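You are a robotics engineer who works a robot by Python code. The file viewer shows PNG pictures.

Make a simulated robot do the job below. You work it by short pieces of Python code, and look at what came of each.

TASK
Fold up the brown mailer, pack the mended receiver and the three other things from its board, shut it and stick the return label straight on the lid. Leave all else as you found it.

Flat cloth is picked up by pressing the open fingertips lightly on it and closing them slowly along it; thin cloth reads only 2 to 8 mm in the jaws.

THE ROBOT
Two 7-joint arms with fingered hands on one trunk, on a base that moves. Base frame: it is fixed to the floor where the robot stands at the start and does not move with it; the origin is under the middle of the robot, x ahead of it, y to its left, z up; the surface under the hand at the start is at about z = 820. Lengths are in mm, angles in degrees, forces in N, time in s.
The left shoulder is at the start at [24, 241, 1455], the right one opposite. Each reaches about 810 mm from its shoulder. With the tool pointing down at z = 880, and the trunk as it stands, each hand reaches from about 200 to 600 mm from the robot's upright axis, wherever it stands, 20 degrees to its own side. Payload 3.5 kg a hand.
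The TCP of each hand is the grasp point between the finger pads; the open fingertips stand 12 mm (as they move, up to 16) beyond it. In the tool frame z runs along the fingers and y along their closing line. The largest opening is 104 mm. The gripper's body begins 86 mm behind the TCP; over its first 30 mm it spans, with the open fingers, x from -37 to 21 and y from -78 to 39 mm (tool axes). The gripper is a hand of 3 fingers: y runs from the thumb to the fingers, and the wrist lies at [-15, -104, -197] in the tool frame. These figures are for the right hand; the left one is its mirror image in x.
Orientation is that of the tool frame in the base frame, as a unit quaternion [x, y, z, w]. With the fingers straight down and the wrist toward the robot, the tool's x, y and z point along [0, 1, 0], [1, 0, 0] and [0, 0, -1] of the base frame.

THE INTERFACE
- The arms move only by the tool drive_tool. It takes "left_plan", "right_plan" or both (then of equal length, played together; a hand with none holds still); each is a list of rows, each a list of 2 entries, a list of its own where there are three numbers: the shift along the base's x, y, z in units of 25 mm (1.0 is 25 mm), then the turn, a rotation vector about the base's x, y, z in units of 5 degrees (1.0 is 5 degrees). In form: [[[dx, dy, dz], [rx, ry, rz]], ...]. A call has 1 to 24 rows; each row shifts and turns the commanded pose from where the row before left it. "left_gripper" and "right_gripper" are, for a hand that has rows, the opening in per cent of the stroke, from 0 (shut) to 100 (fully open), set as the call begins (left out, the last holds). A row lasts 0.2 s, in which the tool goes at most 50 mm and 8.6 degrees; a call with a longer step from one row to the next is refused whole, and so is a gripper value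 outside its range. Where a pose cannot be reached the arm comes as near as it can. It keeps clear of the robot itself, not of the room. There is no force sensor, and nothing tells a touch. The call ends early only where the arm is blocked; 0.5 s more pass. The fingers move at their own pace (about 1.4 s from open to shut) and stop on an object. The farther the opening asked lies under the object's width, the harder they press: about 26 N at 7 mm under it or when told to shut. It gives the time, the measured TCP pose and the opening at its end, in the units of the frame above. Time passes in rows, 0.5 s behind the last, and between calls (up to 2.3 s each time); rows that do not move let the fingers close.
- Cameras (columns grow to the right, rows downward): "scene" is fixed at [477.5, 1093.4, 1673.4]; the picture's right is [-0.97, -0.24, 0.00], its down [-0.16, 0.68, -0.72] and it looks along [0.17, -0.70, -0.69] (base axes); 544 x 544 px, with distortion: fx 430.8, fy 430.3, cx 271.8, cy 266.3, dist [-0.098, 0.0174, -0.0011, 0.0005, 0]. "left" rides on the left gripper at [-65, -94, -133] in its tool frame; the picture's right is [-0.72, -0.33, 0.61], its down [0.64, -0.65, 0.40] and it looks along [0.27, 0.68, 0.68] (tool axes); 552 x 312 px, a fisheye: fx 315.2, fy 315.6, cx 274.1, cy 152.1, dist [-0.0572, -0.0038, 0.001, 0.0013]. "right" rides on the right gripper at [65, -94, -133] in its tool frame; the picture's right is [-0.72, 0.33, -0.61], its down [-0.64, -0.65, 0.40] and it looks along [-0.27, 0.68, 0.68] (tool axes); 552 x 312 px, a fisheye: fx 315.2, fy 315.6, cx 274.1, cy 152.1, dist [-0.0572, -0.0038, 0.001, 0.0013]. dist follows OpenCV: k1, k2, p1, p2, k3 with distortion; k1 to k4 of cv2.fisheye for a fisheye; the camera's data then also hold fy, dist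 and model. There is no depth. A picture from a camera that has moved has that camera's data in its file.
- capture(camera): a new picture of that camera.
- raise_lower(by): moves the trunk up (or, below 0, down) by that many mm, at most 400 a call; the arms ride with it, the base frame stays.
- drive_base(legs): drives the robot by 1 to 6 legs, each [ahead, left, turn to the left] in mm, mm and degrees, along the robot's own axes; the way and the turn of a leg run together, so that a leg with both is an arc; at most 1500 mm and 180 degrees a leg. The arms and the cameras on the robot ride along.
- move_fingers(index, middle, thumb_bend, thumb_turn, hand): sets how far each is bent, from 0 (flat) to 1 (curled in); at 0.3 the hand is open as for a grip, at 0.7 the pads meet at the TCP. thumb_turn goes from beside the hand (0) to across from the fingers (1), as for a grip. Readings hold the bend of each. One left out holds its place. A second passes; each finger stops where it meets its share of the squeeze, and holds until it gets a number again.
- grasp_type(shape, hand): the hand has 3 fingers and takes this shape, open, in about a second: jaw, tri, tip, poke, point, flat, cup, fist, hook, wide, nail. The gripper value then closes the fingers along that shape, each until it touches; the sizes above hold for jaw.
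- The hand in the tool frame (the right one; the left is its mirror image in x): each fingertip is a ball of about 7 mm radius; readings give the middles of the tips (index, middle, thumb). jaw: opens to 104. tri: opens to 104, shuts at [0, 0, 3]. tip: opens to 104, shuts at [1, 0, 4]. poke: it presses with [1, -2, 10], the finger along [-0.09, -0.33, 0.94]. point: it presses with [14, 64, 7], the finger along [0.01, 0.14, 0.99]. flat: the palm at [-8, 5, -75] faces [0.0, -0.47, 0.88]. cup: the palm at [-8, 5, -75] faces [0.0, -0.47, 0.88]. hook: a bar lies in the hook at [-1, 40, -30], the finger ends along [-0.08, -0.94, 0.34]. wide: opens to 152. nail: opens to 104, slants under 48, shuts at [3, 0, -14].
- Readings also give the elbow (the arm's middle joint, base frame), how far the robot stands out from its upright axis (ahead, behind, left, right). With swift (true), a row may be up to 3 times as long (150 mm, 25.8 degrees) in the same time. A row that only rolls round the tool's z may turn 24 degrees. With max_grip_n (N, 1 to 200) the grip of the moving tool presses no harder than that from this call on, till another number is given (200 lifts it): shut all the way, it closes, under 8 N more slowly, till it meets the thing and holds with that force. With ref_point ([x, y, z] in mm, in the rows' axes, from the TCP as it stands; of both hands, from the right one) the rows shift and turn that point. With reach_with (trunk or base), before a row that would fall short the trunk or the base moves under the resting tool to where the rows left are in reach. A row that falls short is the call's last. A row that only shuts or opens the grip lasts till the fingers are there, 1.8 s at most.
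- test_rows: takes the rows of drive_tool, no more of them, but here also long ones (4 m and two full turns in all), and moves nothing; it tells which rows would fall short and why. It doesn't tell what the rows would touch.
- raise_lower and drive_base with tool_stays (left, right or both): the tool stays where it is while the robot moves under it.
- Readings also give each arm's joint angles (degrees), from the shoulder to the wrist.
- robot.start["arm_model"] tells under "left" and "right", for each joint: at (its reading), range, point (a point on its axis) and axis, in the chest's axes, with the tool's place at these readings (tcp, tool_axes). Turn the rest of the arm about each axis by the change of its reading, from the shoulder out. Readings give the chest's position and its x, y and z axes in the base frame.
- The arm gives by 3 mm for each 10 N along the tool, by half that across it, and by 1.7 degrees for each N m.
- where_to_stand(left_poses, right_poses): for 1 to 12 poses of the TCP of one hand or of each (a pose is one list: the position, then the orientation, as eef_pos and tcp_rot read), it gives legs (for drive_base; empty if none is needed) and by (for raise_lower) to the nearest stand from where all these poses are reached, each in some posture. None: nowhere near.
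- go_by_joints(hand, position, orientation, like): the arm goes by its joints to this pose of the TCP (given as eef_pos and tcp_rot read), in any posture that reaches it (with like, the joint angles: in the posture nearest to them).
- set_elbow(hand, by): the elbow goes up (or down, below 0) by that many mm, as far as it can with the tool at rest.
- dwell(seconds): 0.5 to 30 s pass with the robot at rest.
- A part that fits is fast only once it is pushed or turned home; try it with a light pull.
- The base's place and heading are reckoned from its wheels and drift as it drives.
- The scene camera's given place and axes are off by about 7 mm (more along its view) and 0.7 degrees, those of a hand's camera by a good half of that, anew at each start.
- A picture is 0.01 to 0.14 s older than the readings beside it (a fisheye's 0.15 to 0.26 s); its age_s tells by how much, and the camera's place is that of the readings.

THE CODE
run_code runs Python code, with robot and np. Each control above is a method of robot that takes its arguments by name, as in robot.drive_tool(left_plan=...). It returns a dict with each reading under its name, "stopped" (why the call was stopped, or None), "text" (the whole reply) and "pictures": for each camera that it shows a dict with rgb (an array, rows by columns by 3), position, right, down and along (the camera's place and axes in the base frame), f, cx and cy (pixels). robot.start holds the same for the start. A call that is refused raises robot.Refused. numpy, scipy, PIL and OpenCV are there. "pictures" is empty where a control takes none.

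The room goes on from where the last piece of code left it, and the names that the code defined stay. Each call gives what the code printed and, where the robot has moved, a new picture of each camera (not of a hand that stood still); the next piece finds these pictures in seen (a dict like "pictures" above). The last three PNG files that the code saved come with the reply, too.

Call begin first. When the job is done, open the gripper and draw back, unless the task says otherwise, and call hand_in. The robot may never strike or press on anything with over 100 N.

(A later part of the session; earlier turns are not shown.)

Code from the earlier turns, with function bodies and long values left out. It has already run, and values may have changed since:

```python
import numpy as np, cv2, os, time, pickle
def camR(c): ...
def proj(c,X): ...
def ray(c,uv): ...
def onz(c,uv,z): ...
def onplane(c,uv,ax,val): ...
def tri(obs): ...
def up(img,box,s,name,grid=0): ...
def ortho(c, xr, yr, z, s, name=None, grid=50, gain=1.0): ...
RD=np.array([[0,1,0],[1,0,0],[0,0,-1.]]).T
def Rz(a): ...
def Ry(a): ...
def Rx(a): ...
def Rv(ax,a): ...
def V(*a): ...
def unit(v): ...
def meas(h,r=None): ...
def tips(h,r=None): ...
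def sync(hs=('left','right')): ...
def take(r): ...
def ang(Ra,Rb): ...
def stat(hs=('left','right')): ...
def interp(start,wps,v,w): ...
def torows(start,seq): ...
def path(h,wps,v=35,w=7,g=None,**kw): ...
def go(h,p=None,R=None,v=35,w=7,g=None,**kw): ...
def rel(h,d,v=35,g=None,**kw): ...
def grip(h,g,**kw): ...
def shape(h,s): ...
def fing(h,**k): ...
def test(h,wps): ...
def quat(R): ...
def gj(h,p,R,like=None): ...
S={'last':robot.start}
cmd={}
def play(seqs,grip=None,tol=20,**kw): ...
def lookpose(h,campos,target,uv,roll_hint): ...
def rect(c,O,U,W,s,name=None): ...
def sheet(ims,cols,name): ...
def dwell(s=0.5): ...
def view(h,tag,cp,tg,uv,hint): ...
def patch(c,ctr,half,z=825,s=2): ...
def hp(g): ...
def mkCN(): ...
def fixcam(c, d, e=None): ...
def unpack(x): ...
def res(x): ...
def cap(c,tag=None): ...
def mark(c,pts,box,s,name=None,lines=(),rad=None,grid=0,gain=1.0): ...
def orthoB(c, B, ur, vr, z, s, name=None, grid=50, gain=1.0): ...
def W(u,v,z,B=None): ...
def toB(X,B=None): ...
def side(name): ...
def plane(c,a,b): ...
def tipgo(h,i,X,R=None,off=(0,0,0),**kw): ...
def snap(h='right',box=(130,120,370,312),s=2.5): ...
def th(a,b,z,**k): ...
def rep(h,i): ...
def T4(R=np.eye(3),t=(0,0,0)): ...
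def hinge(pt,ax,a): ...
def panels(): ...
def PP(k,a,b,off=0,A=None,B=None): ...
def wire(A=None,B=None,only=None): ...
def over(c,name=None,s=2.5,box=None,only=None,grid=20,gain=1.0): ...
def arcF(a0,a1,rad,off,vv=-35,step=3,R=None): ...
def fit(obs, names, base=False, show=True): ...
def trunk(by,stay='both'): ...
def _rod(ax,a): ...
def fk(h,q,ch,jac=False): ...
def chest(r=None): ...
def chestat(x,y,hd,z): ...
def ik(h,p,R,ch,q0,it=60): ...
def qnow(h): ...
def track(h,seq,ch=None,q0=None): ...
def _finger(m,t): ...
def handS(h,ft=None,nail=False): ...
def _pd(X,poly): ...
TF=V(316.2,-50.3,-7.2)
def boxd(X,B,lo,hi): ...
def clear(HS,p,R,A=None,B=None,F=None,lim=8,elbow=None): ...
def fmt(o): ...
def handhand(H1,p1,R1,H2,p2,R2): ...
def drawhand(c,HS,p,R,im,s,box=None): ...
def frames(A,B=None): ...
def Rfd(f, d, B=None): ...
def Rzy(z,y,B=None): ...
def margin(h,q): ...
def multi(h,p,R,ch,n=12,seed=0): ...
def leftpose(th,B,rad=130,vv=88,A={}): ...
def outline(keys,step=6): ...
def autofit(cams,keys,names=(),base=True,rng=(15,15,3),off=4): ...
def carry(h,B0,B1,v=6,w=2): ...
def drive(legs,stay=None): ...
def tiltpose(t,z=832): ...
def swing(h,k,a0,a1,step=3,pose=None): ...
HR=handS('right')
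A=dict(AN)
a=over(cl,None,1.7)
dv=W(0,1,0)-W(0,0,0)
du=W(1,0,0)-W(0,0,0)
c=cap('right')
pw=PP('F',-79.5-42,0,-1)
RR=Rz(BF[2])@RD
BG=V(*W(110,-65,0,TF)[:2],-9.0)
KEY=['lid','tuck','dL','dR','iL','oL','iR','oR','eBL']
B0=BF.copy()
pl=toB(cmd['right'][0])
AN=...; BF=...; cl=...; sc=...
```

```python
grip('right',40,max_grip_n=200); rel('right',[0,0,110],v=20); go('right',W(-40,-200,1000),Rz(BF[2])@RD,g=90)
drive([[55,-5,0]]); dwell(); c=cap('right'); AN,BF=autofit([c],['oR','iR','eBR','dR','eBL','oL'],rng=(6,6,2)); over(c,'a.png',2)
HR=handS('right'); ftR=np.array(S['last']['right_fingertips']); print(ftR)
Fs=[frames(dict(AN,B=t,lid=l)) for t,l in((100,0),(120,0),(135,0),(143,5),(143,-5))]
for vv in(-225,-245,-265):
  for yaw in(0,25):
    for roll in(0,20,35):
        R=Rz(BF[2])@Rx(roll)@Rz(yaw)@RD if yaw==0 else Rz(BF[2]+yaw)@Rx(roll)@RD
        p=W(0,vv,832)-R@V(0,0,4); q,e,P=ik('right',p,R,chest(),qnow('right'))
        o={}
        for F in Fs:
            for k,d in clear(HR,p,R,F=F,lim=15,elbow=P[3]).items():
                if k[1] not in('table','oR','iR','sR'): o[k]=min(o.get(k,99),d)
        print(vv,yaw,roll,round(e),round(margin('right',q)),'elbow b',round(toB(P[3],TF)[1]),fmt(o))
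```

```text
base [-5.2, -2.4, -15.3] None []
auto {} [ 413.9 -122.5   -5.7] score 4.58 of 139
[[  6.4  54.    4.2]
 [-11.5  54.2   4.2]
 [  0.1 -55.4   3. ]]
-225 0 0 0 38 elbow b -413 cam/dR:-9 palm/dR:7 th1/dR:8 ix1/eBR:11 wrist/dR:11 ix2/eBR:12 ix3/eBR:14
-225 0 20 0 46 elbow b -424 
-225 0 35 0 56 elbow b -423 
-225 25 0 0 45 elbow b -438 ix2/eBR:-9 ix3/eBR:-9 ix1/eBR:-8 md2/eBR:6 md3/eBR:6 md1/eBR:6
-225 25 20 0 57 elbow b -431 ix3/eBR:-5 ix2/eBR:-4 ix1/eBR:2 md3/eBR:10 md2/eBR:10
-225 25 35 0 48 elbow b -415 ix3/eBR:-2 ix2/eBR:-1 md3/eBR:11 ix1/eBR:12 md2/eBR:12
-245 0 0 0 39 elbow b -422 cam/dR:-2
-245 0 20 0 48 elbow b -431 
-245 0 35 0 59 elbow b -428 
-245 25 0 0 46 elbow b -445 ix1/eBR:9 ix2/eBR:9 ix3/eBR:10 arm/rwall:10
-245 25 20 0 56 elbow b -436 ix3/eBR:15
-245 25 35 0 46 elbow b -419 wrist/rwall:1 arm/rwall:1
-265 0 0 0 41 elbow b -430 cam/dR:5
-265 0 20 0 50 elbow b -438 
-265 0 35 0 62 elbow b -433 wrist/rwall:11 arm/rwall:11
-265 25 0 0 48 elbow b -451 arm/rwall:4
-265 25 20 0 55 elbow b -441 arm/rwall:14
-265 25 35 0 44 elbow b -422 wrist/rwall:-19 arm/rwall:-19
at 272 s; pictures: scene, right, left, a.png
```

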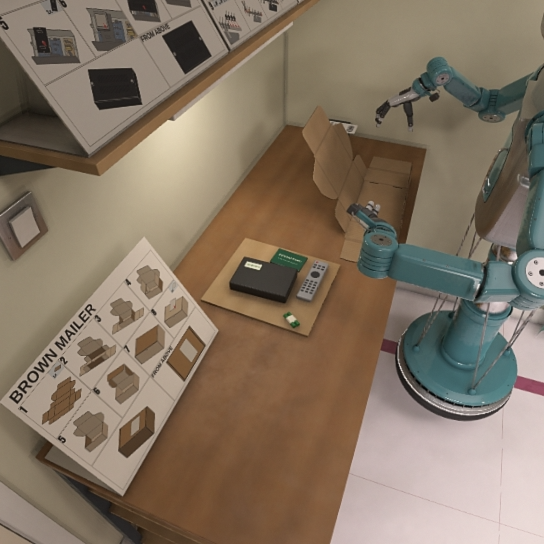

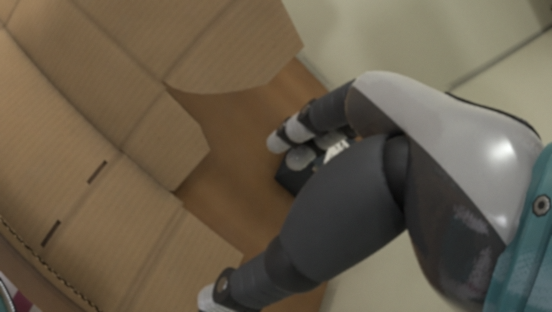

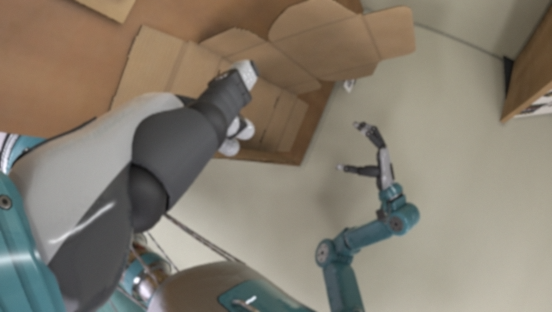

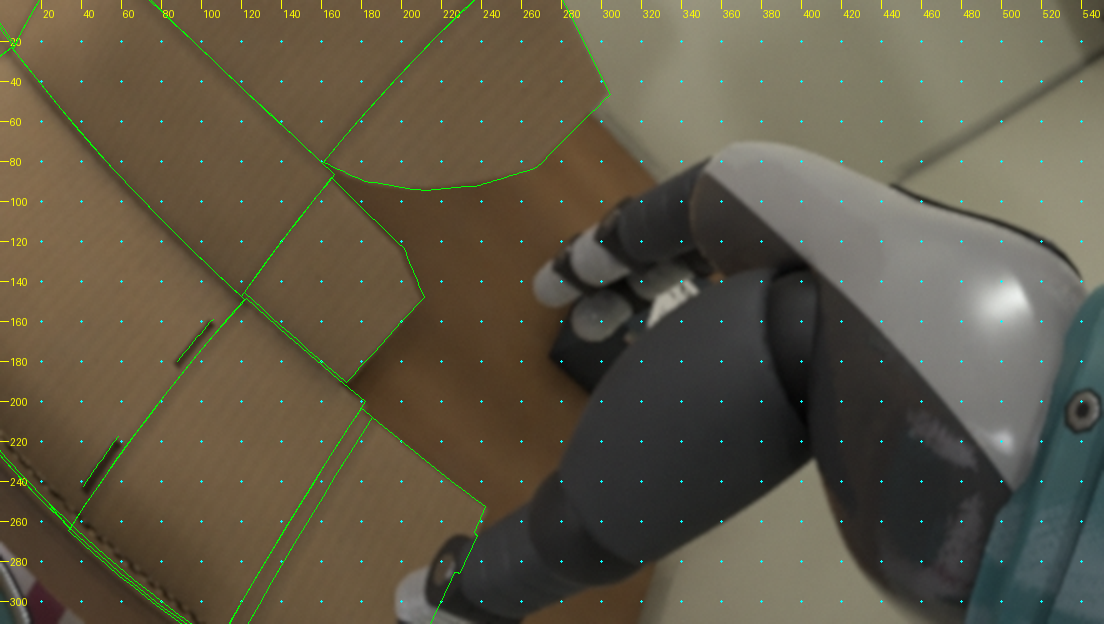

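```python
def holdpose(h,u,vv,R,press=4,zs=824.5):
    ft=np.array(S['last'][h+'_fingertips'])
    for i in range(4):
        w=ft@R.T; k=0 if w[0,2]<w[1,2] else 1; d=w[k]-w[2]; ax=unit(np.cross(d,[0,0,1])); R=Rv(ax,-np.degrees(np.arcsin(d[2]/np.linalg.norm(d))))@R
    w=ft@R.T; m=(w[k]+w[2])/2
    return W(u,vv,zs+7-press)-m,R
p,R=holdpose('right',0,-236,Rz(BF[2])@Rx(18)@RD,5.5)
go('right',p+V(0,0,100),R); stat('right'); go('right',p+V(0,0,15),v=20); go('right',p,v=4); stat('right'); print(toB(tips('right')),toB(S['last']['right_elbow'],TF))
ftL=np.array(S['last']['left_fingertips']); HL=handS('left',ftL); TIP=ftL[:2].mean(0)
def lp2(th,rad=105,vv=70,off=-10.5):
    tt=np.radians(th); n=V(np.sin(tt),0,-np.cos(tt)); f=V(0,-1,-0.17)-n*np.interp(th,[50,90,140],[0.0,-0.03,0.0])
    R=Rfd(f,n); return PP('B',79.5+rad,vv,off,dict(AN,B=th))-R@TIP,R
wps=[lp2(48,vv=235),lp2(48)]; wps=[(wps[0][0]+V(0,0,90),wps[0][1])]+wps
seq=interp(cmd['left'],wps,25,7); n0=len(seq); ths=np.linspace(48,143,33)[1:]; seq2=[lp2(t) for t in ths]
o=track('left',seq+seq2)
for i,((pp,R_),(q,e,P)) in enumerate(zip(seq+seq2,o)):
    t=58 if i<n0 else max(58,ths[i-n0])
    if i%3==0 or i==len(o)-1: print(i,round(t),round(e),round(margin('left',q)),fmt(clear(HL,pp,R_,dict(AN,B=t,lid=0),elbow=P[3],lim=12)))
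```

```text
right p [ 391.9 -355.1  932.8] err [ 0.7 -2.1  1.6] a 0.3 w 92.5 jaw q [17, 42, -15, 112, 48, -65, 24] elb [3, -454, 1047]
right p [ 391.6 -353.8  835.9] err [ 0.4 -0.8  4.7] a 0.4 w 92.0 jaw q [12, 37, -20, 99, 45, -50, 15] elb [-9, -430, 1022]
[[  54.9 -225.3  836.4]
 [  53.9 -242.7  831.2]
 [ -54.4 -231.1  830.5]] [-274.7 -417.1 1022.1]
0 58 0 24 
3 58 0 22 
6 58 0 12 
9 58 34 3 
12 58 78 9 
15 58 28 23 
18 58 20 28 th1/dL:1 th2/dL:4
21 58 3 9 th1/dL:-11 th2/dL:-9 palm/dL:1 md3/lid:3 th3/dL:3 ix3/lid:3 md3/B:5 md2/lid:5 th2/lid:6
24 66 0 26 th2/dL:-11 th1/dL:-11 palm/dL:-0 md3/lid:1 ix3/lid:1 th3/dL:1 md2/lid:4 md3/B:4 th2/lid:5
27 75 0 28 th1/dL:-13 th2/dL:-9 md3/lid:1 palm/dL:1 ix3/lid:1 th3/dL:2 md3/B:4 md2/lid:4 th2/lid:5
30 84 0 30 th1/dL:-15 th2/dL:-11 md3/lid:1 ix3/lid:1 palm/dL:3 th3/dL:4 md3/B:4 md2/lid:4 th2/lid:6
33 93 0 32 th1/dL:-14 th2/dL:-10 md3/lid:1 ix3/lid:1 md3/B:4 md2/lid:5 th3/dL:5 palm/dL:5 th2/lid:7
36 101 0 33 th1/dL:-12 th2/dL:-10 md3/lid:1 ix3/lid:1 md3/B:4 md2/lid:5 th3/dL:7 md2/B:8 th2/lid:8
39 110 0 35 th1/dL:-9 th2/dL:-7 md3/lid:0 ix3/lid:2 md3/B:4 md2/lid:5 md2/B:8 th3/dL:9 th2/lid:10
42 119 0 36 th1/dL:-6 th2/dL:-4 md3/lid:0 ix3/lid:2 md3/B:4 md2/lid:6 md2/B:9 th3/dL:10 th2/lid:12
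45 128 0 37 th1/dL:-4 th2/dL:-2 md3/lid:0 ix3/lid:2 md3/B:3 md2/lid:6 md2/B:9 th3/dL:12
48 137 0 39 th1/dL:-2 th2/dL:0 md3/lid:0 ix3/lid:2 md3/B:3 md2/lid:6 md2/B:9
50 143 0 40 th1/dL:-1 md3/lid:0 th2/dL:1 ix3/lid:2 md3/B:3 md2/lid:7 md2/B:9
at 276 s; pictures: scene, right
```

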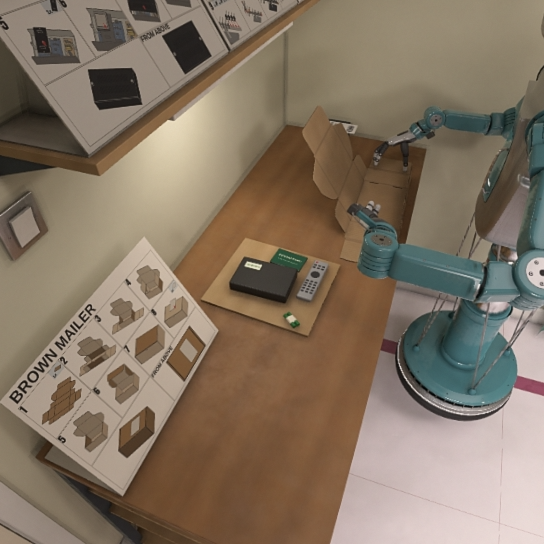

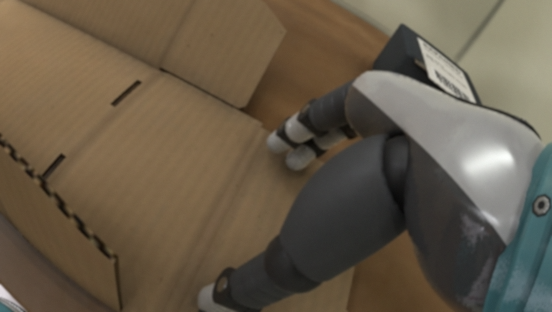

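```python
def lp2(th,rad=105,vv=72,off=-10.5,fu=0):
    tt=np.radians(th); n=V(np.sin(tt),0,-np.cos(tt)); r_=V(np.cos(tt),0,np.sin(tt)); f=V(fu,-1,-0.17)-n*np.interp(th,[50,75,140],[0.0,0.08,0.05])
    R=Rfd(f,n-0.25*r_); return PP('B',79.5+rad,vv,off,dict(AN,B=th))-R@TIP,R
wps=[lp2(46,vv=215,fu=0.45),lp2(46,vv=150,fu=0.25),lp2(48,fu=0.05)]; wps=[(wps[0][0]+V(0,0,90)+dv*15,wps[0][1])]+wps
seq=interp(cmd['left'],wps,20,6); n0=len(seq); ths=np.linspace(48,143,39)[1:]; seq2=[lp2(t,fu=np.interp(t,[48,60],[.05,0])) for t in ths]
o=track('left',seq+seq2)
for i,((pp,R_),(q,e,P)) in enumerate(zip(seq+seq2,o)):
    t=58 if i<n0 else max(58,ths[i-n0])
    if (i%2==0 and i<n0+6) or i%6==0 or i==len(o)-1: print(i,round(t),round(e),round(margin('left',q)),fmt(clear(HL,pp,R_,dict(AN,B=t,lid=0),elbow=P[3],lim=12)))
print(test('left',wps+[seq2[5],seq2[20],seq2[-1]])[:300])
```

```text
0 58 0 24 
2 58 0 30 
4 58 0 35 
6 58 0 39 
8 58 0 42 
10 58 0 44 
12 58 0 42 
14 58 0 40 
16 58 0 36 
18 58 0 32 
20 58 0 29 th1/dL:8 th2/dL:10
22 58 3 9 th1/dL:1 th2/dL:6
24 58 3 9 th1/dL:-7 th2/dL:-2 md3/lid:7 md3/B:9 md2/lid:9 md2/B:10 palm/dL:11
26 58 3 9 th1/dL:-14 th2/dL:-11 md3/lid:-2 md2/lid:1 md3/B:2 ix3/lid:4 md2/B:4 palm/dL:5 md1/lid:6
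28 63 2 9 th1/dL:-10 th2/dL:-8 md3/lid:-2 md2/lid:2 md3/B:2 ix3/lid:4 md2/B:5 md1/lid:7 md1/dL:7
30 68 0 17 th1/dL:-7 th2/dL:-5 md3/lid:-2 md2/lid:2 md3/B:2 ix3/lid:4 md2/B:5 md1/lid:8 md1/dL:8
36 83 0 21 md3/lid:-2 th1/dL:-2 th2/dL:0 md3/B:2 md2/lid:3 ix3/lid:4 md2/B:6 md2/dL:10 md1/lid:10
42 98 0 26 md3/lid:-2 th1/dL:2 md3/B:2 md2/lid:3 th2/dL:4 ix3/lid:4 md2/B:6 md2/dL:11 md1/lid:12
48 113 0 31 md3/lid:-2 md3/B:2 md2/lid:4 ix3/lid:4 th1/dL:5 md2/B:7 th2/dL:7
54 128 0 35 md3/lid:-2 md3/B:2 ix3/lid:4 md2/lid:4 md2/B:7 th1/dL:8 th2/dL:10
60 143 0 38 md3/lid:-2 md3/B:2 ix3/lid:4 md2/lid:5 md2/B:7 th1/dL:10
left hand would fall short: row 4, 5 (row 4: the arm is stretched; short by 5.0 mm and 1.0 degrees; another posture of the arm reaches the last pose; with reach_with the robot looks for a place from which the rows are in reach)
left fingertips at the last pose, as now bent (base frame): [[417.0, -50
at 276 s; pictures: scene
```

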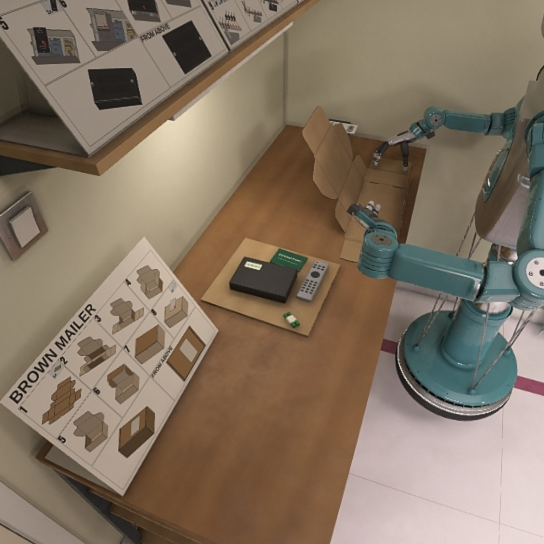

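```python
keep=cmd['right']; trunk(-35); stat(); print(toB(S['last']['right_elbow'],TF))
go('right',*keep,v=4); stat('right')
print(test('left',wps+[seq2[5],seq2[20],seq2[-1]])[:120])
path('left',wps[:2],v=25,w=6); path('left',wps[2:],v=12,w=4); stat('left')
k=int(np.searchsorted(ths,110)); play({'left':seq2[:k+1]}); AN.update(B=ths[k],lid=0); stat()
sc=cap('scene'); cl=cap('left'); c=cap('right'); over(sc,'b.png',4,(280,80,500,290)); sheet([over(cl,None,1.7),over(c,None,1.7)],2,'a.png')
```

```text
trunk [31.4, -12.5, 1232.7] None []
left p [ 416.3  255.3 1119.8] err [0. 0. 0.] a 0.0 w 41.4 fingers q [-21, 62, 34, 98, 144, -86, 70] elb [154, 488, 1102]
right p [ 392.  -353.8  835.7] err [0. 0. 0.] a 0.0 w 92.4 jaw q [13, 39, -17, 106, 45, -56, 19] elb [-5, -436, 997]
[-270.6 -423.   996.7]
right p [ 392.1 -353.7  835.7] err [ 0.9 -0.7  4.5] a 0.6 w 92.1 jaw q [13, 39, -18, 106, 45, -55, 18] elb [-4, -440, 995]
every row is in reach
left fingertips at the last pose, as now bent (base frame): [[420.0, -49.0, 902.0], [431.0, -53.0,
left p [551.5 -22.4 947.9] err [ 1.6 -0.3 -0.5] a 0.5 w 41.4 fingers q [44, 20, -24, 42, 120, -81, 42] elb [328, 253, 1016]
left p [430.7   2.2 930.7] err [ 2.9 -0.9 -0.5] a 0.3 w 41.8 fingers q [29, 29, -22, 76, 112, -80, -3] elb [271, 314, 992]
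right p [ 392.6 -355.   835.9] err [ 1.4 -2.   4.7] a 0.7 w 92.9 jaw q [13, 39, -18, 106, 46, -55, 18] elb [-1, -445, 997]
at 291 s; pictures: scene, left, b.png, a.png
```

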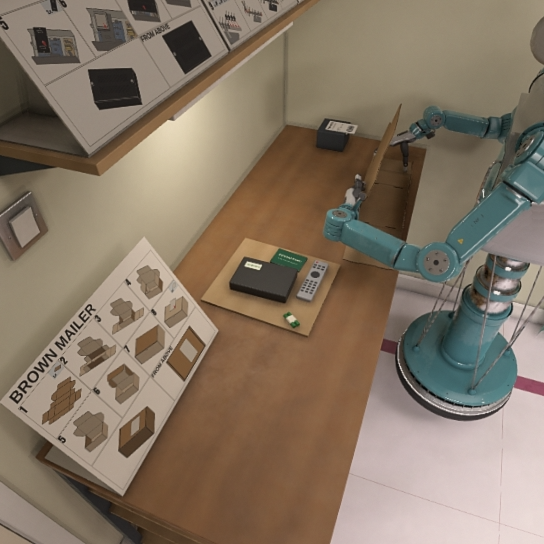

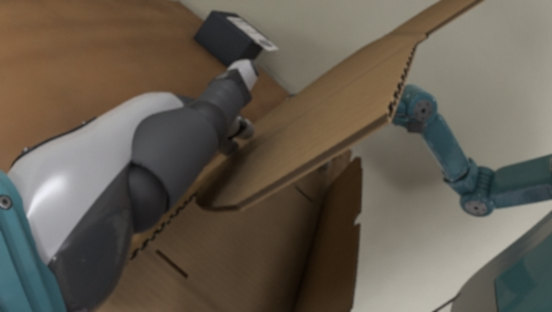

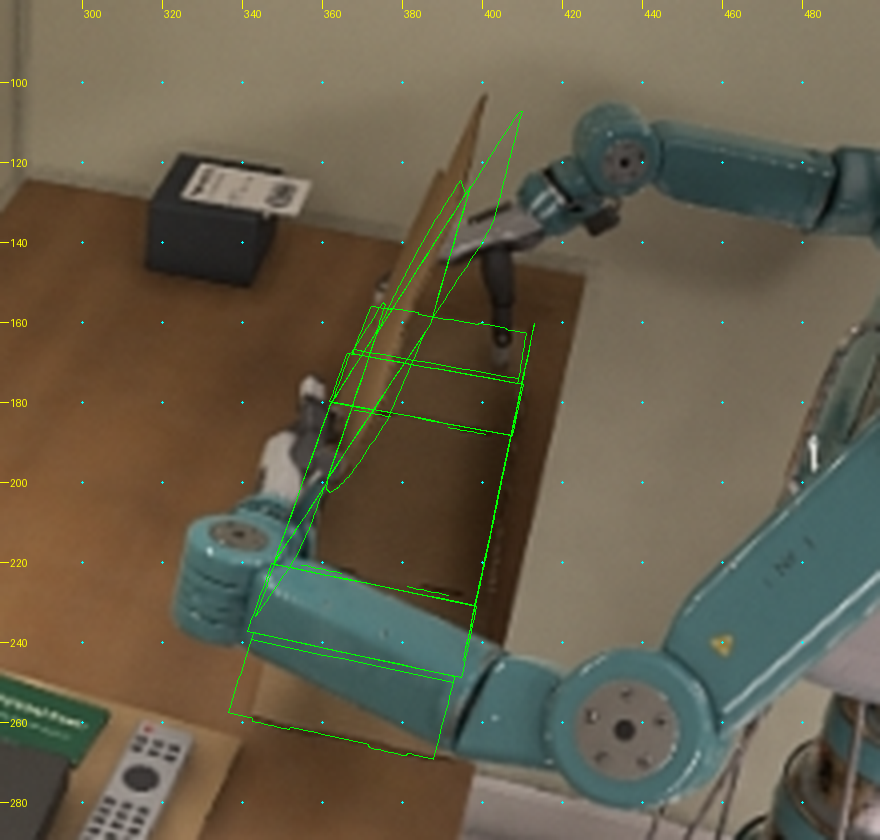

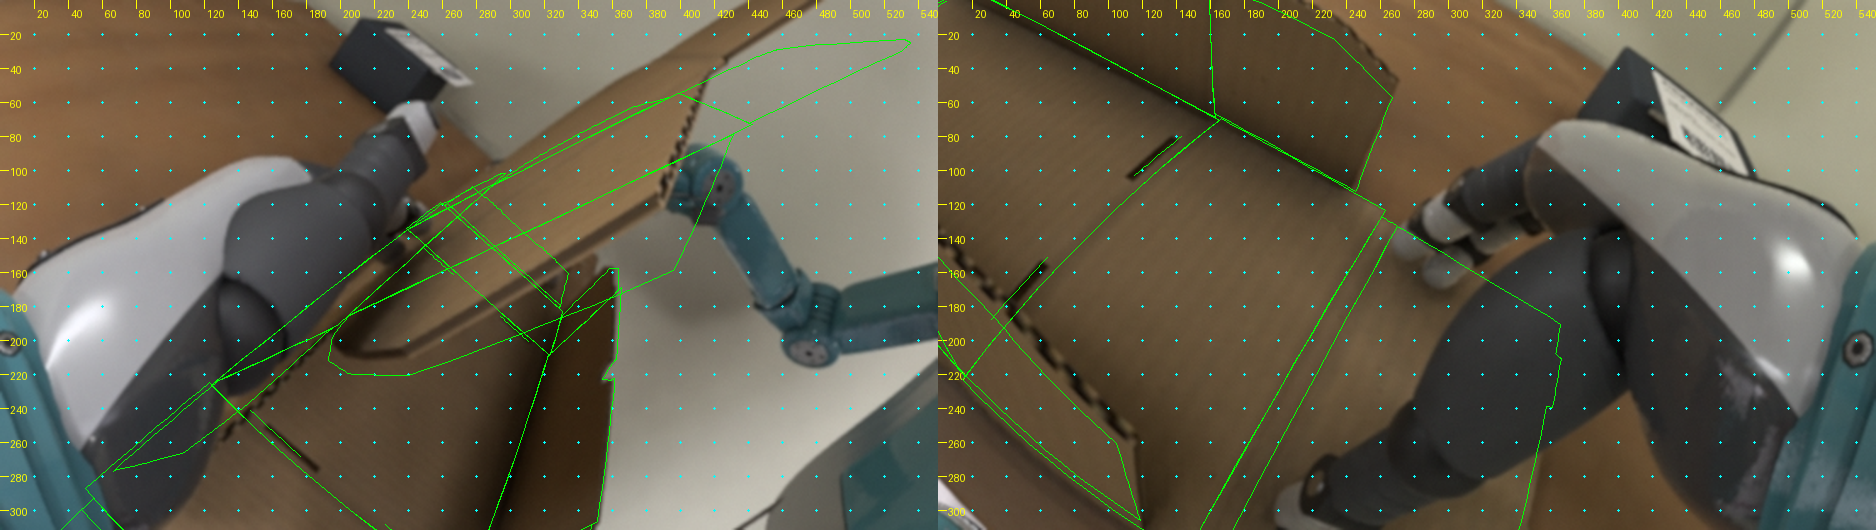

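```python
play({'left':[lp2(t) for t in np.linspace(112,147,15)]}); AN['B']=141; stat(); dwell(1.5)
sc=cap('scene'); cl=cap('left'); c=cap('right'); a=over(cl,None,1.7); b=over(c,None,1.7); over(sc,'c.png',3,(280,80,520,290))
play({'left':[lp2(t) for t in np.linspace(143,76,18)]}); AN['B']=92; dwell(2)
sc=cap('scene'); cl=cap('left'); c=cap('right'); over(sc,'b.png',4,(280,80,500,290)); sheet([a,b,over(cl,None,1.7),over(c,None,1.7)],2,'a.png')
```

```text
left p [388.7  11.  866. ] err [ 3.9 -0.7  0.5] a 0.6 w 41.0 fingers q [16, 30, -19, 88, 105, -72, -37] elb [223, 338, 974]
right p [ 392.4 -354.9  835.8] err [ 1.2 -1.9  4.6] a 1.1 w 92.4 jaw q [13, 40, -18, 106, 46, -56, 18] elb [-4, -443, 994]
at 302 s; pictures: scene, left, c.png, b.png, a.png
```

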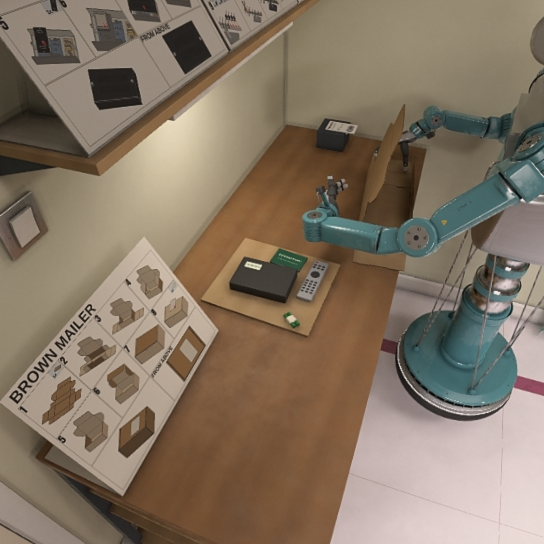

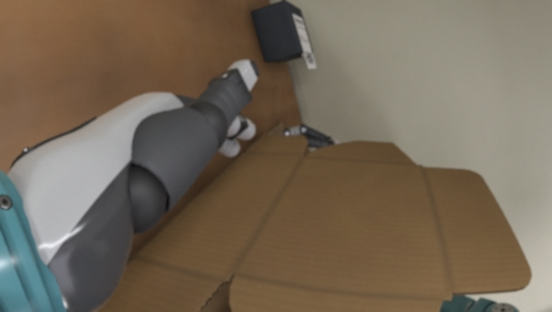

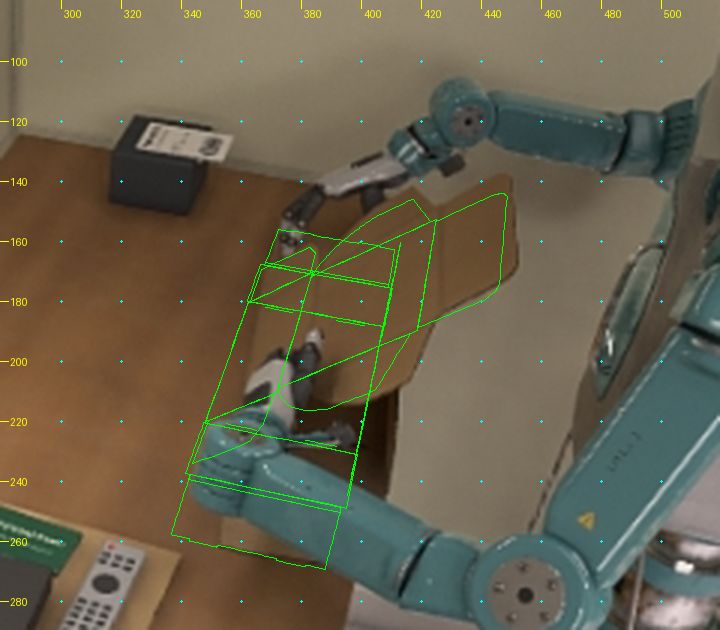

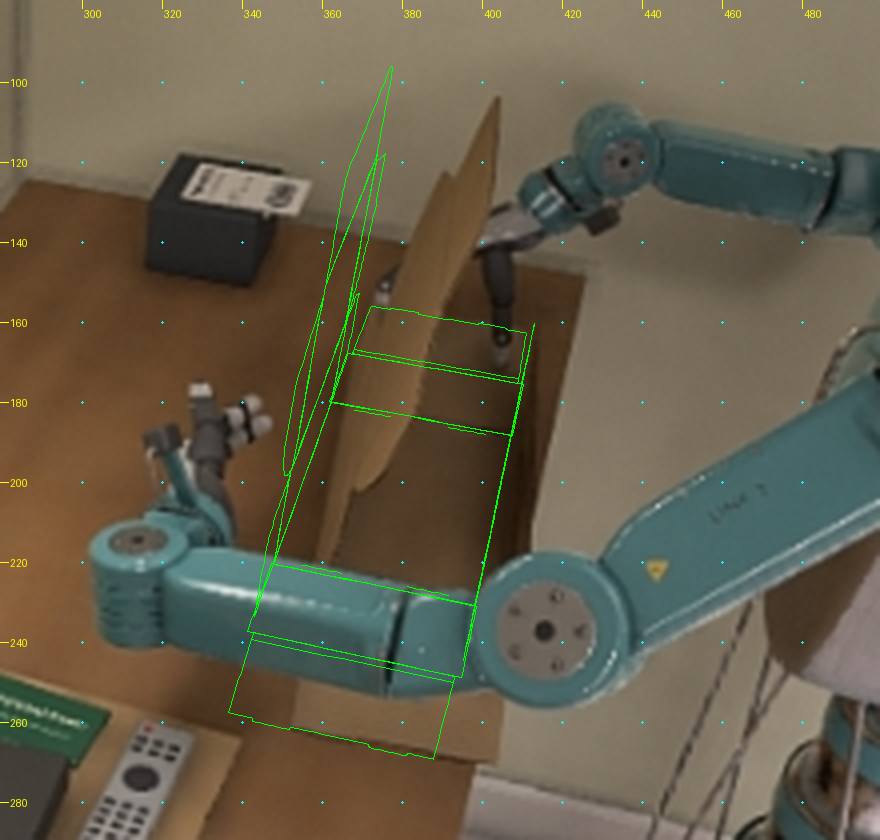

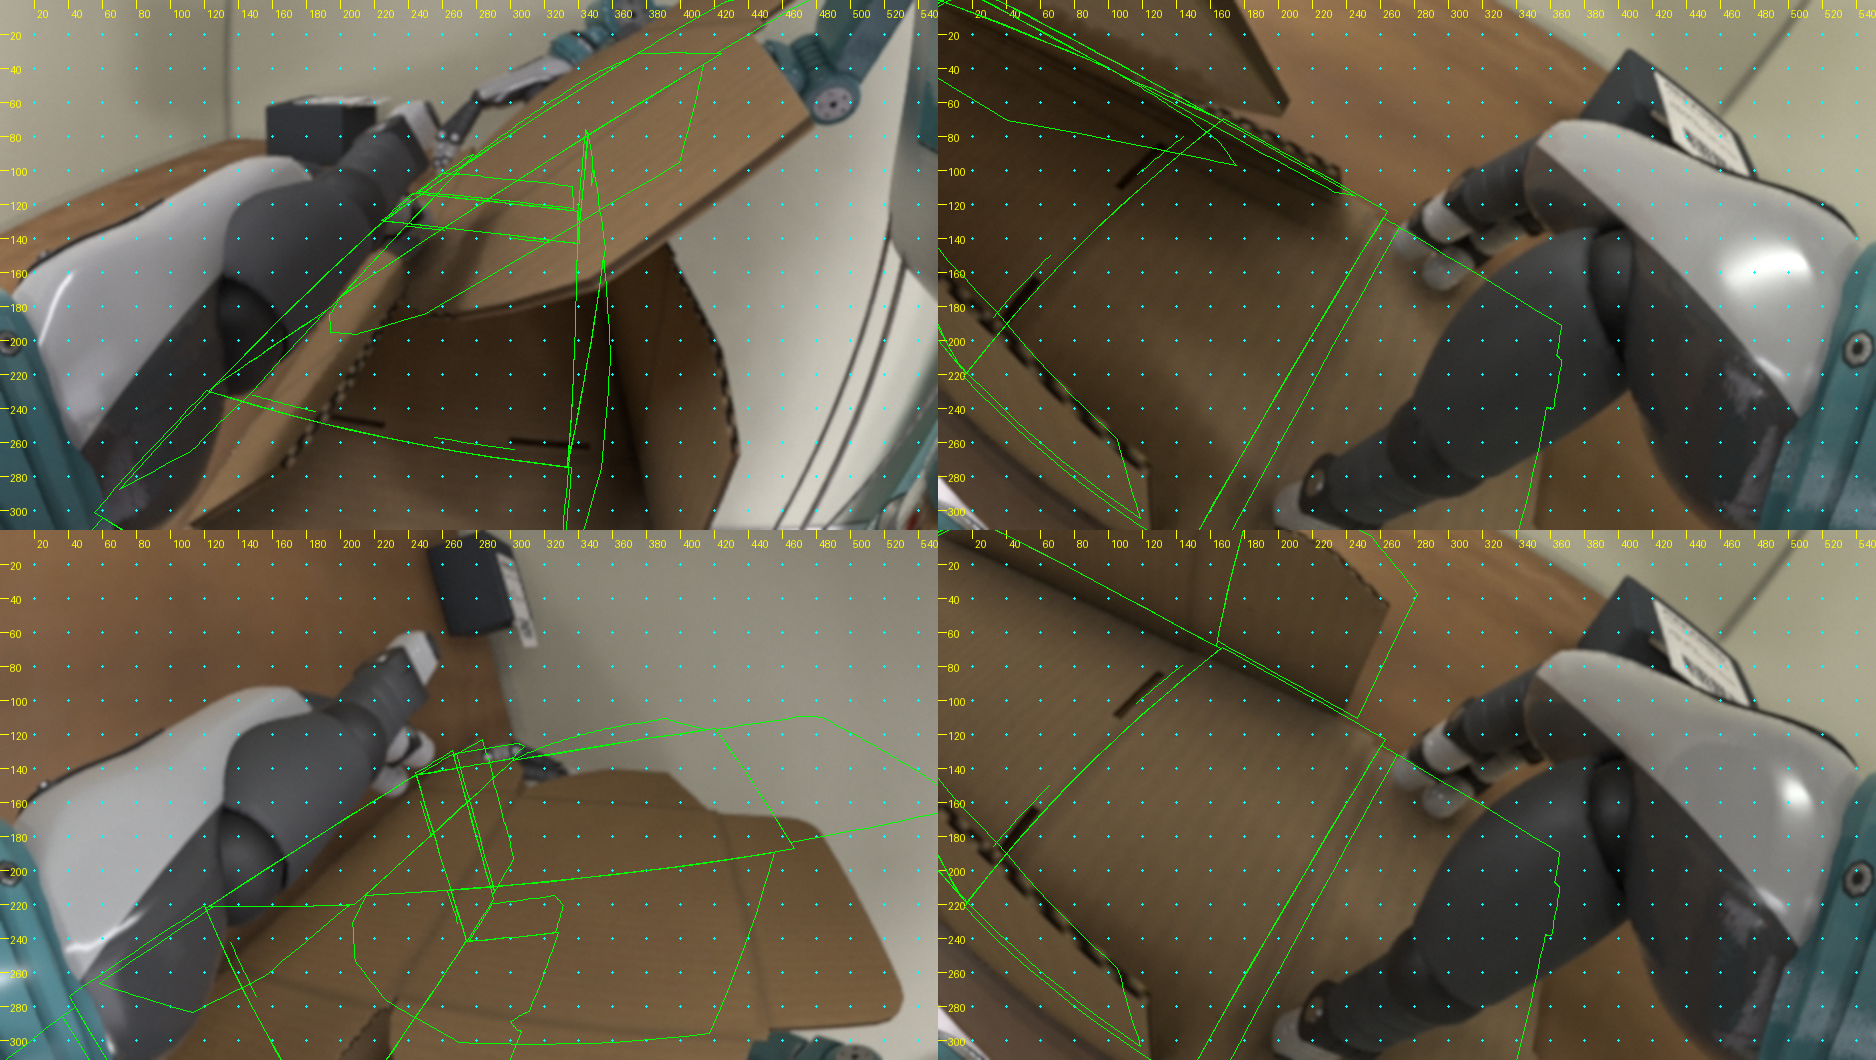

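```python
obs=[(cl,(451.5,290.5),'lid',321,112.5),(cl,(422,165.5),'lid',321,-112.5),(cl,(232,278),'lid',166.5,112.5),(cl,(305.5,154),'lid',166.5,-112.5),(c,(131.5,85),'base',58,-117.5),(c,(104.5,109),'base',26,-117.5),(c,(58,164.5),'base',-26,-117.5),(c,(265,44),'eBR',150,-196),(sc,(353.3,261.5),'iL',74,304),(sc,(403.8,270),'iL',-74,304),(c,(40,206),'F',(-168,0),(-168,100))]
AN,BF=fit(obs,['B','lid','F'],True); print(toB(V(*BF[:2],0),TF))
over(sc,'b.png',4,(280,80,500,290)); sheet([over(cl,None,1.7),over(c,None,1.7)],2,'a.png')
```

```text
{'B': 102.8, 'lid': 0.6, 'F': 91.5} [ 393.  -122.4   -0.7] res [5.1 3.5 3.3 3.2 1.  1.3 0.3 1.6 1.  1.5 0. ]
[ 85.2 -61.9   0. ]
at 302 s; pictures: b.png, a.png
```

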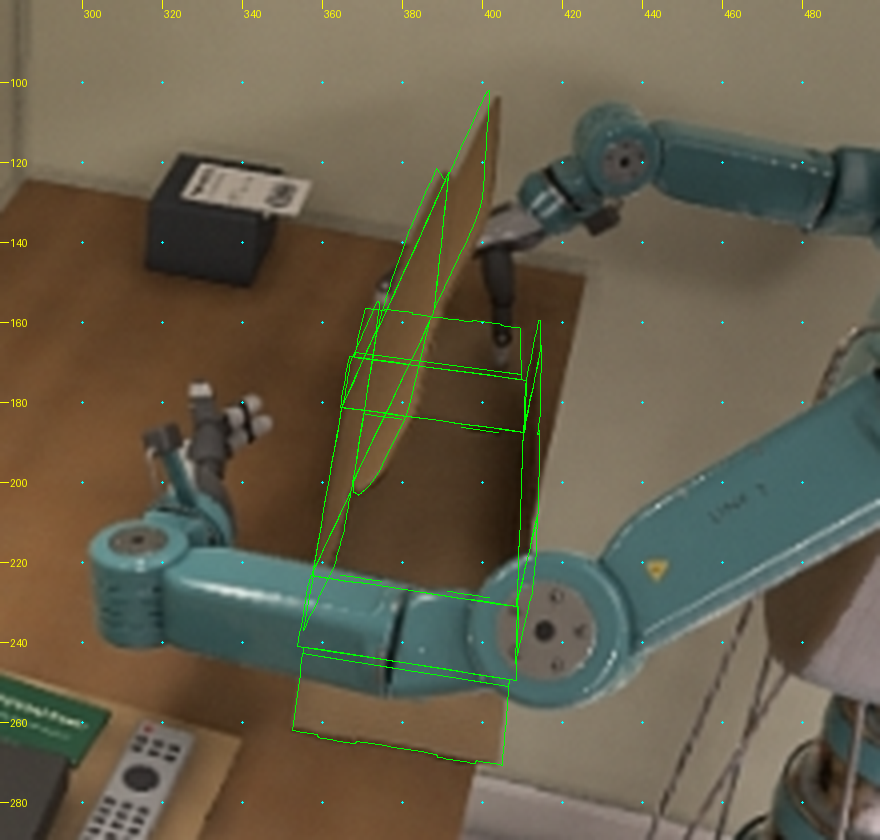

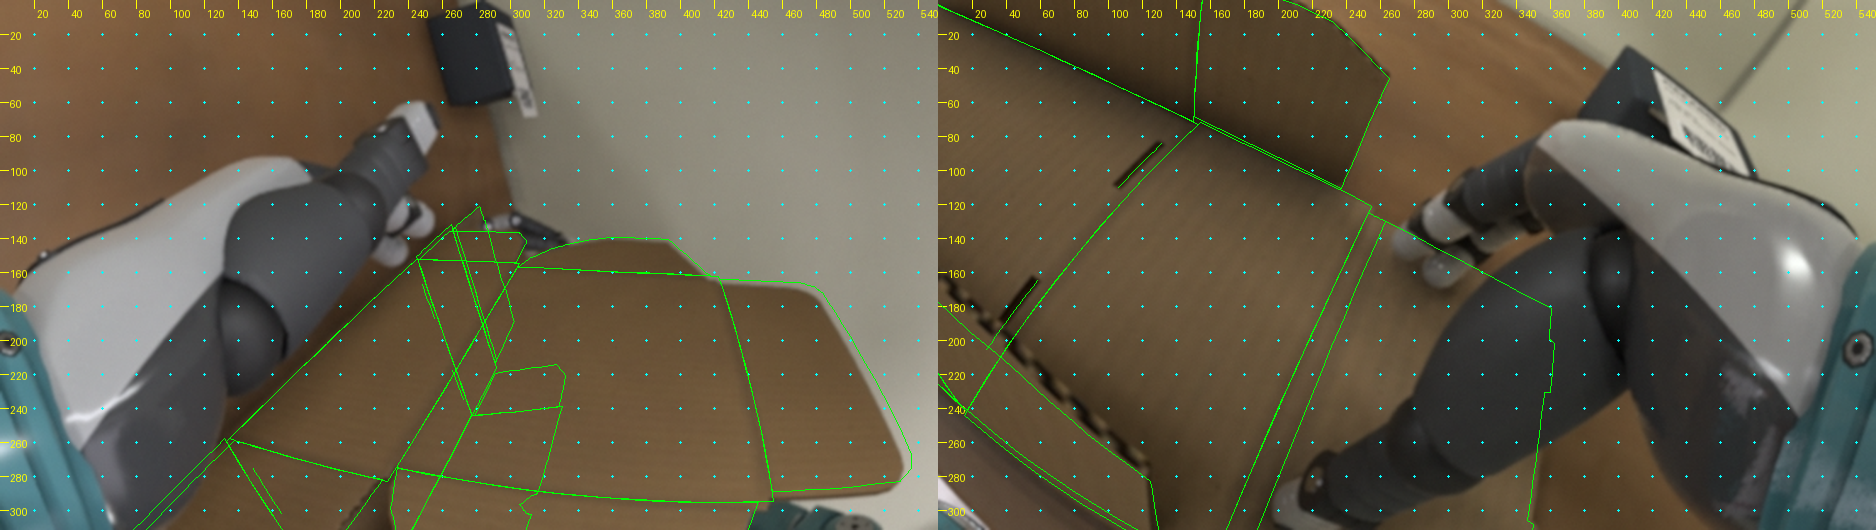

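```python
AN['lid']=1; du=W(1,0,0)-W(0,0,0); dv=W(0,1,0)-W(0,0,0)
Rb=Rfd(V(0.75,-1,-0.1),V(1,0.6,0.3))
def lp3(th,rad=125,vv=70): return PP('B',79.5+rad,vv,8,dict(AN,B=th,lid=0))-Rb@TIP,Rb
p0=cmd['left'][0]
wps=[(p0+dv*120-du*20,Rz(12)@cmd['left'][1]),(W(110,240,985)-Rb@TIP,Rb),(W(10,235,975)-Rb@TIP,Rb),lp3(118)]
seq=interp(cmd['left'],wps,20,6); n0=len(seq); ths=np.linspace(118,72,16)[1:]; seq2=[lp3(t) for t in ths]
o=track('left',seq+seq2)
for i,((pp,R_),(q,e,P)) in enumerate(zip(seq+seq2,o)):
    t=102 if i<n0 else min(102,ths[i-n0])
    if i%2==0 or i==len(o)-1: print(i,round(t),round(e),round(margin('left',q)),fmt(clear(HL,pp,R_,dict(AN,B=t,lid=0),elbow=P[3],lim=12)))
```

```text
0 102 0 28 
2 102 0 30 
4 102 0 30 
6 102 0 30 
8 102 0 39 
10 102 0 47 
12 102 0 41 
14 102 0 32 
16 102 0 26 
18 102 0 22 
20 102 0 18 
22 102 0 16 
24 102 0 15 
26 102 0 16 
28 102 0 18 
30 102 0 21 
32 102 0 21 
34 102 0 21 ix2/lid:5 ix3/lid:6 ix1/lid:7 ix1/dL:7 ix2/dL:7 md3/lid:8
36 100 0 22 ix2/lid:-2 ix3/lid:-2 md3/lid:-0 ix1/lid:0 ix1/dL:0 ix2/dL:0 md2/lid:4 md1/lid:10 md1/dL:11
38 93 0 23 md3/lid:-1 ix2/lid:-1 ix3/lid:-0 ix1/lid:2 ix1/dL:2 ix2/dL:2 md2/lid:3 md1/lid:10 md1/dL:10
40 87 0 25 md3/lid:-3 ix2/lid:1 ix3/lid:1 md2/lid:2 ix1/lid:4 ix1/dL:4 ix2/dL:4 md1/lid:9 md1/dL:10
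42 81 0 27 md3/lid:-4 md2/lid:1 ix2/lid:2 ix3/lid:3 ix1/lid:6 ix1/dL:6 ix2/dL:6 md1/lid:9 md1/dL:9
44 75 0 30 md3/lid:-4 md2/lid:0 ix2/lid:4 ix3/lid:4 ix1/lid:8 ix1/dL:8 ix2/dL:8 md1/lid:8 md1/dL:8
45 72 0 31 md3/lid:-5 md2/lid:0 ix2/lid:4 ix3/lid:5 md1/lid:8 md1/dL:8 md2/dL:8 ix1/lid:9 ix1/dL:9
at 302 s; pictures: none, as the robot has not moved
```

```python
path('left',wps,v=25,w=7)
play({'left':[lp3(t) for t in np.linspace(112,80,11)]}); dwell(1); c1=cap('right'); s1=cap('scene')
play({'left':[lp3(t) for t in np.linspace(84,112,7)]}); dwell(2); c=cap('right'); sc=cap('scene'); cl=cap('left')
AN['B']=79; a=over(c1,None,1.7); b=over(s1,None,2.5,(280,80,500,290)); AN['B']=92
sheet([a,b,over(c,None,1.7),over(sc,None,2.5,(280,80,500,290))],2,'a.png')
```

```text
at 315 s; pictures: scene, left, a.png
```

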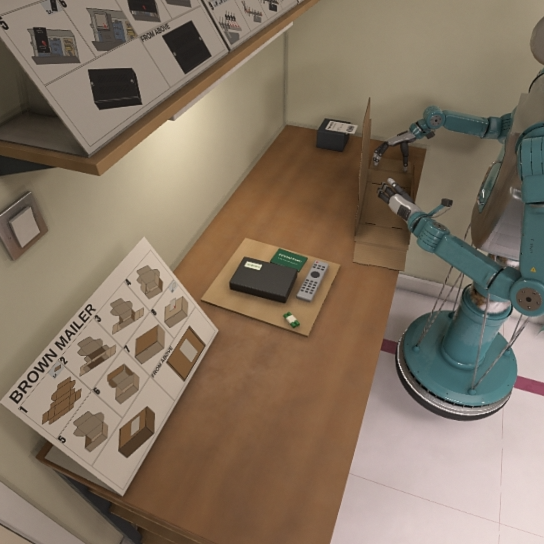

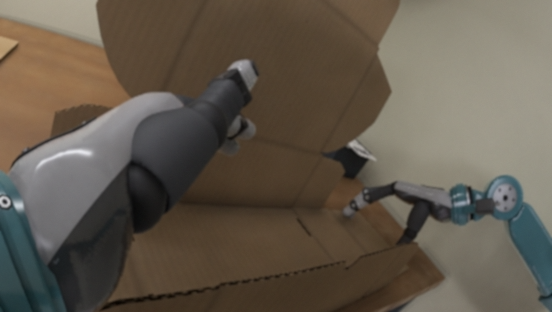

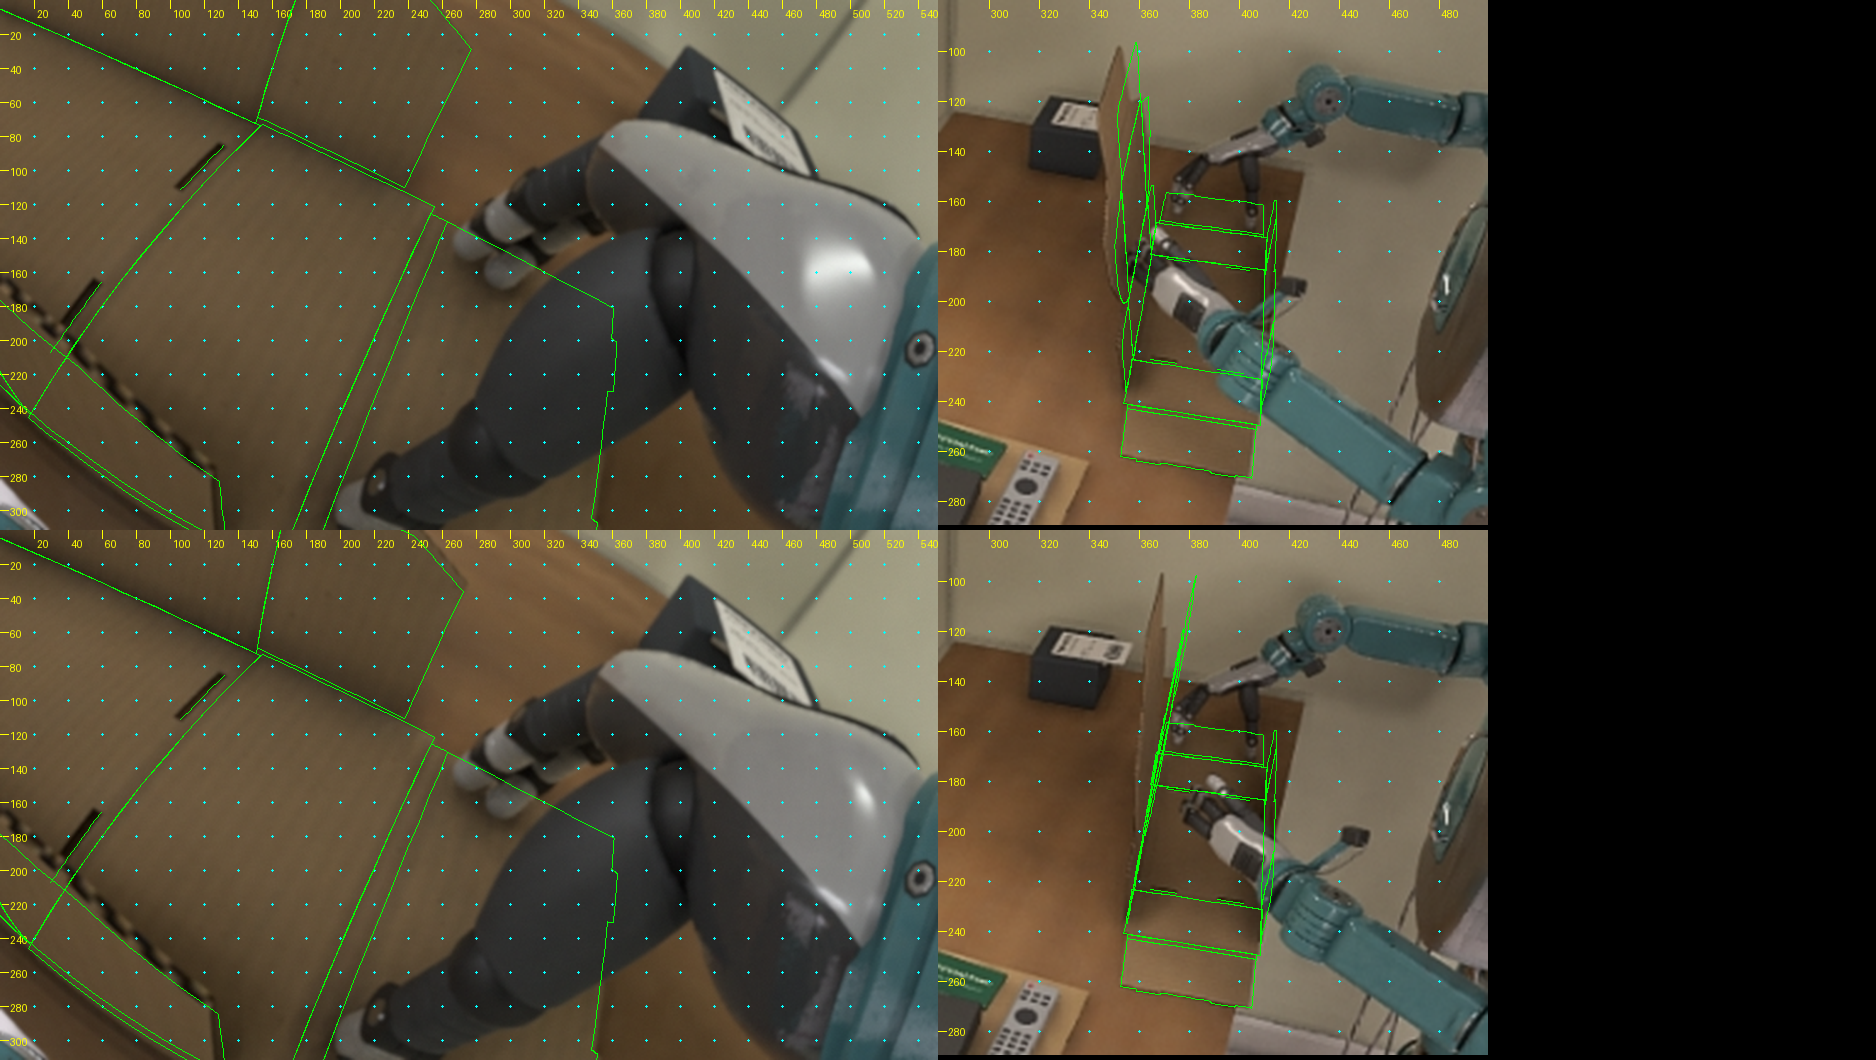

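```python
AN,_=fit([(sc,(369.2,97.5),'tuck',399,-99),(c,(274,31),'eBR',150,-196)],['B','lid'])
path('left',[(cmd['left'][0]+dv*130+V(0,0,70)-du*20,None)],v=25)
seq=interp(cmd['left'],[(W(-20,260,1060),Rz(-25)@RD)],30,7); o=track('left',seq); print([round(e) for _,e,_ in o],np.round(o[-1][0]),[fmt(clear(HL,*s,lim=15)) for s in seq[::4]])
play({'left':seq})
path('right',[(cmd['right'][0]+V(0,0,20),None),(W(-20,-215,990),Rz(-7)@RD)],v=20); stat()
def driveto(x,y,hd,stay=None):
    b=np.array(S['last']['robot x, y, heading']); d=Rz(-b[2])@V(x-b[0],y-b[1],0); t=hd-b[2]
    legs=[[float(d[0]),float(d[1]),0.]]+([[0.,0.,float(t)]] if abs(t)>1 else [])
    return drive(legs,stay)
go('right',W(-70,-140,1050)); trunk(70,None)
driveto(-15,85,-7.2); stat()
```

```text
{'B': 86.0, 'lid': -0.8} [ 393.  -122.4   -0.7] res [1.4 1.1]
[0, 19, 45, 65, 82, 95, 105, 111, 115, 118, 120] [ -6. 107.  18. 142.  65. -62.  74.] ['', '', '']
NOTE ['left hand out of reach, approached as far as the arm can: row 3 (row 3: joint 4 at its end (1 is at the shoulder); short by 9.0 mm and 7.0 degrees)']
STOPPED None True
left p [ 337.2   96.2 1009. ] err [-39.  -41.6 -51. ] a 62.8 w 41.5 fingers q [-40, 42, 22, 144, 88, -33, 21] elb [36, 454, 1060]
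Traceback (most recent call last):
  File "code59", line 5, in <module>
    play({'left':seq})
    ~~~~^^^^^^^^^^^^^^
RuntimeError: stopped
at 318 s; pictures: scene, left
```

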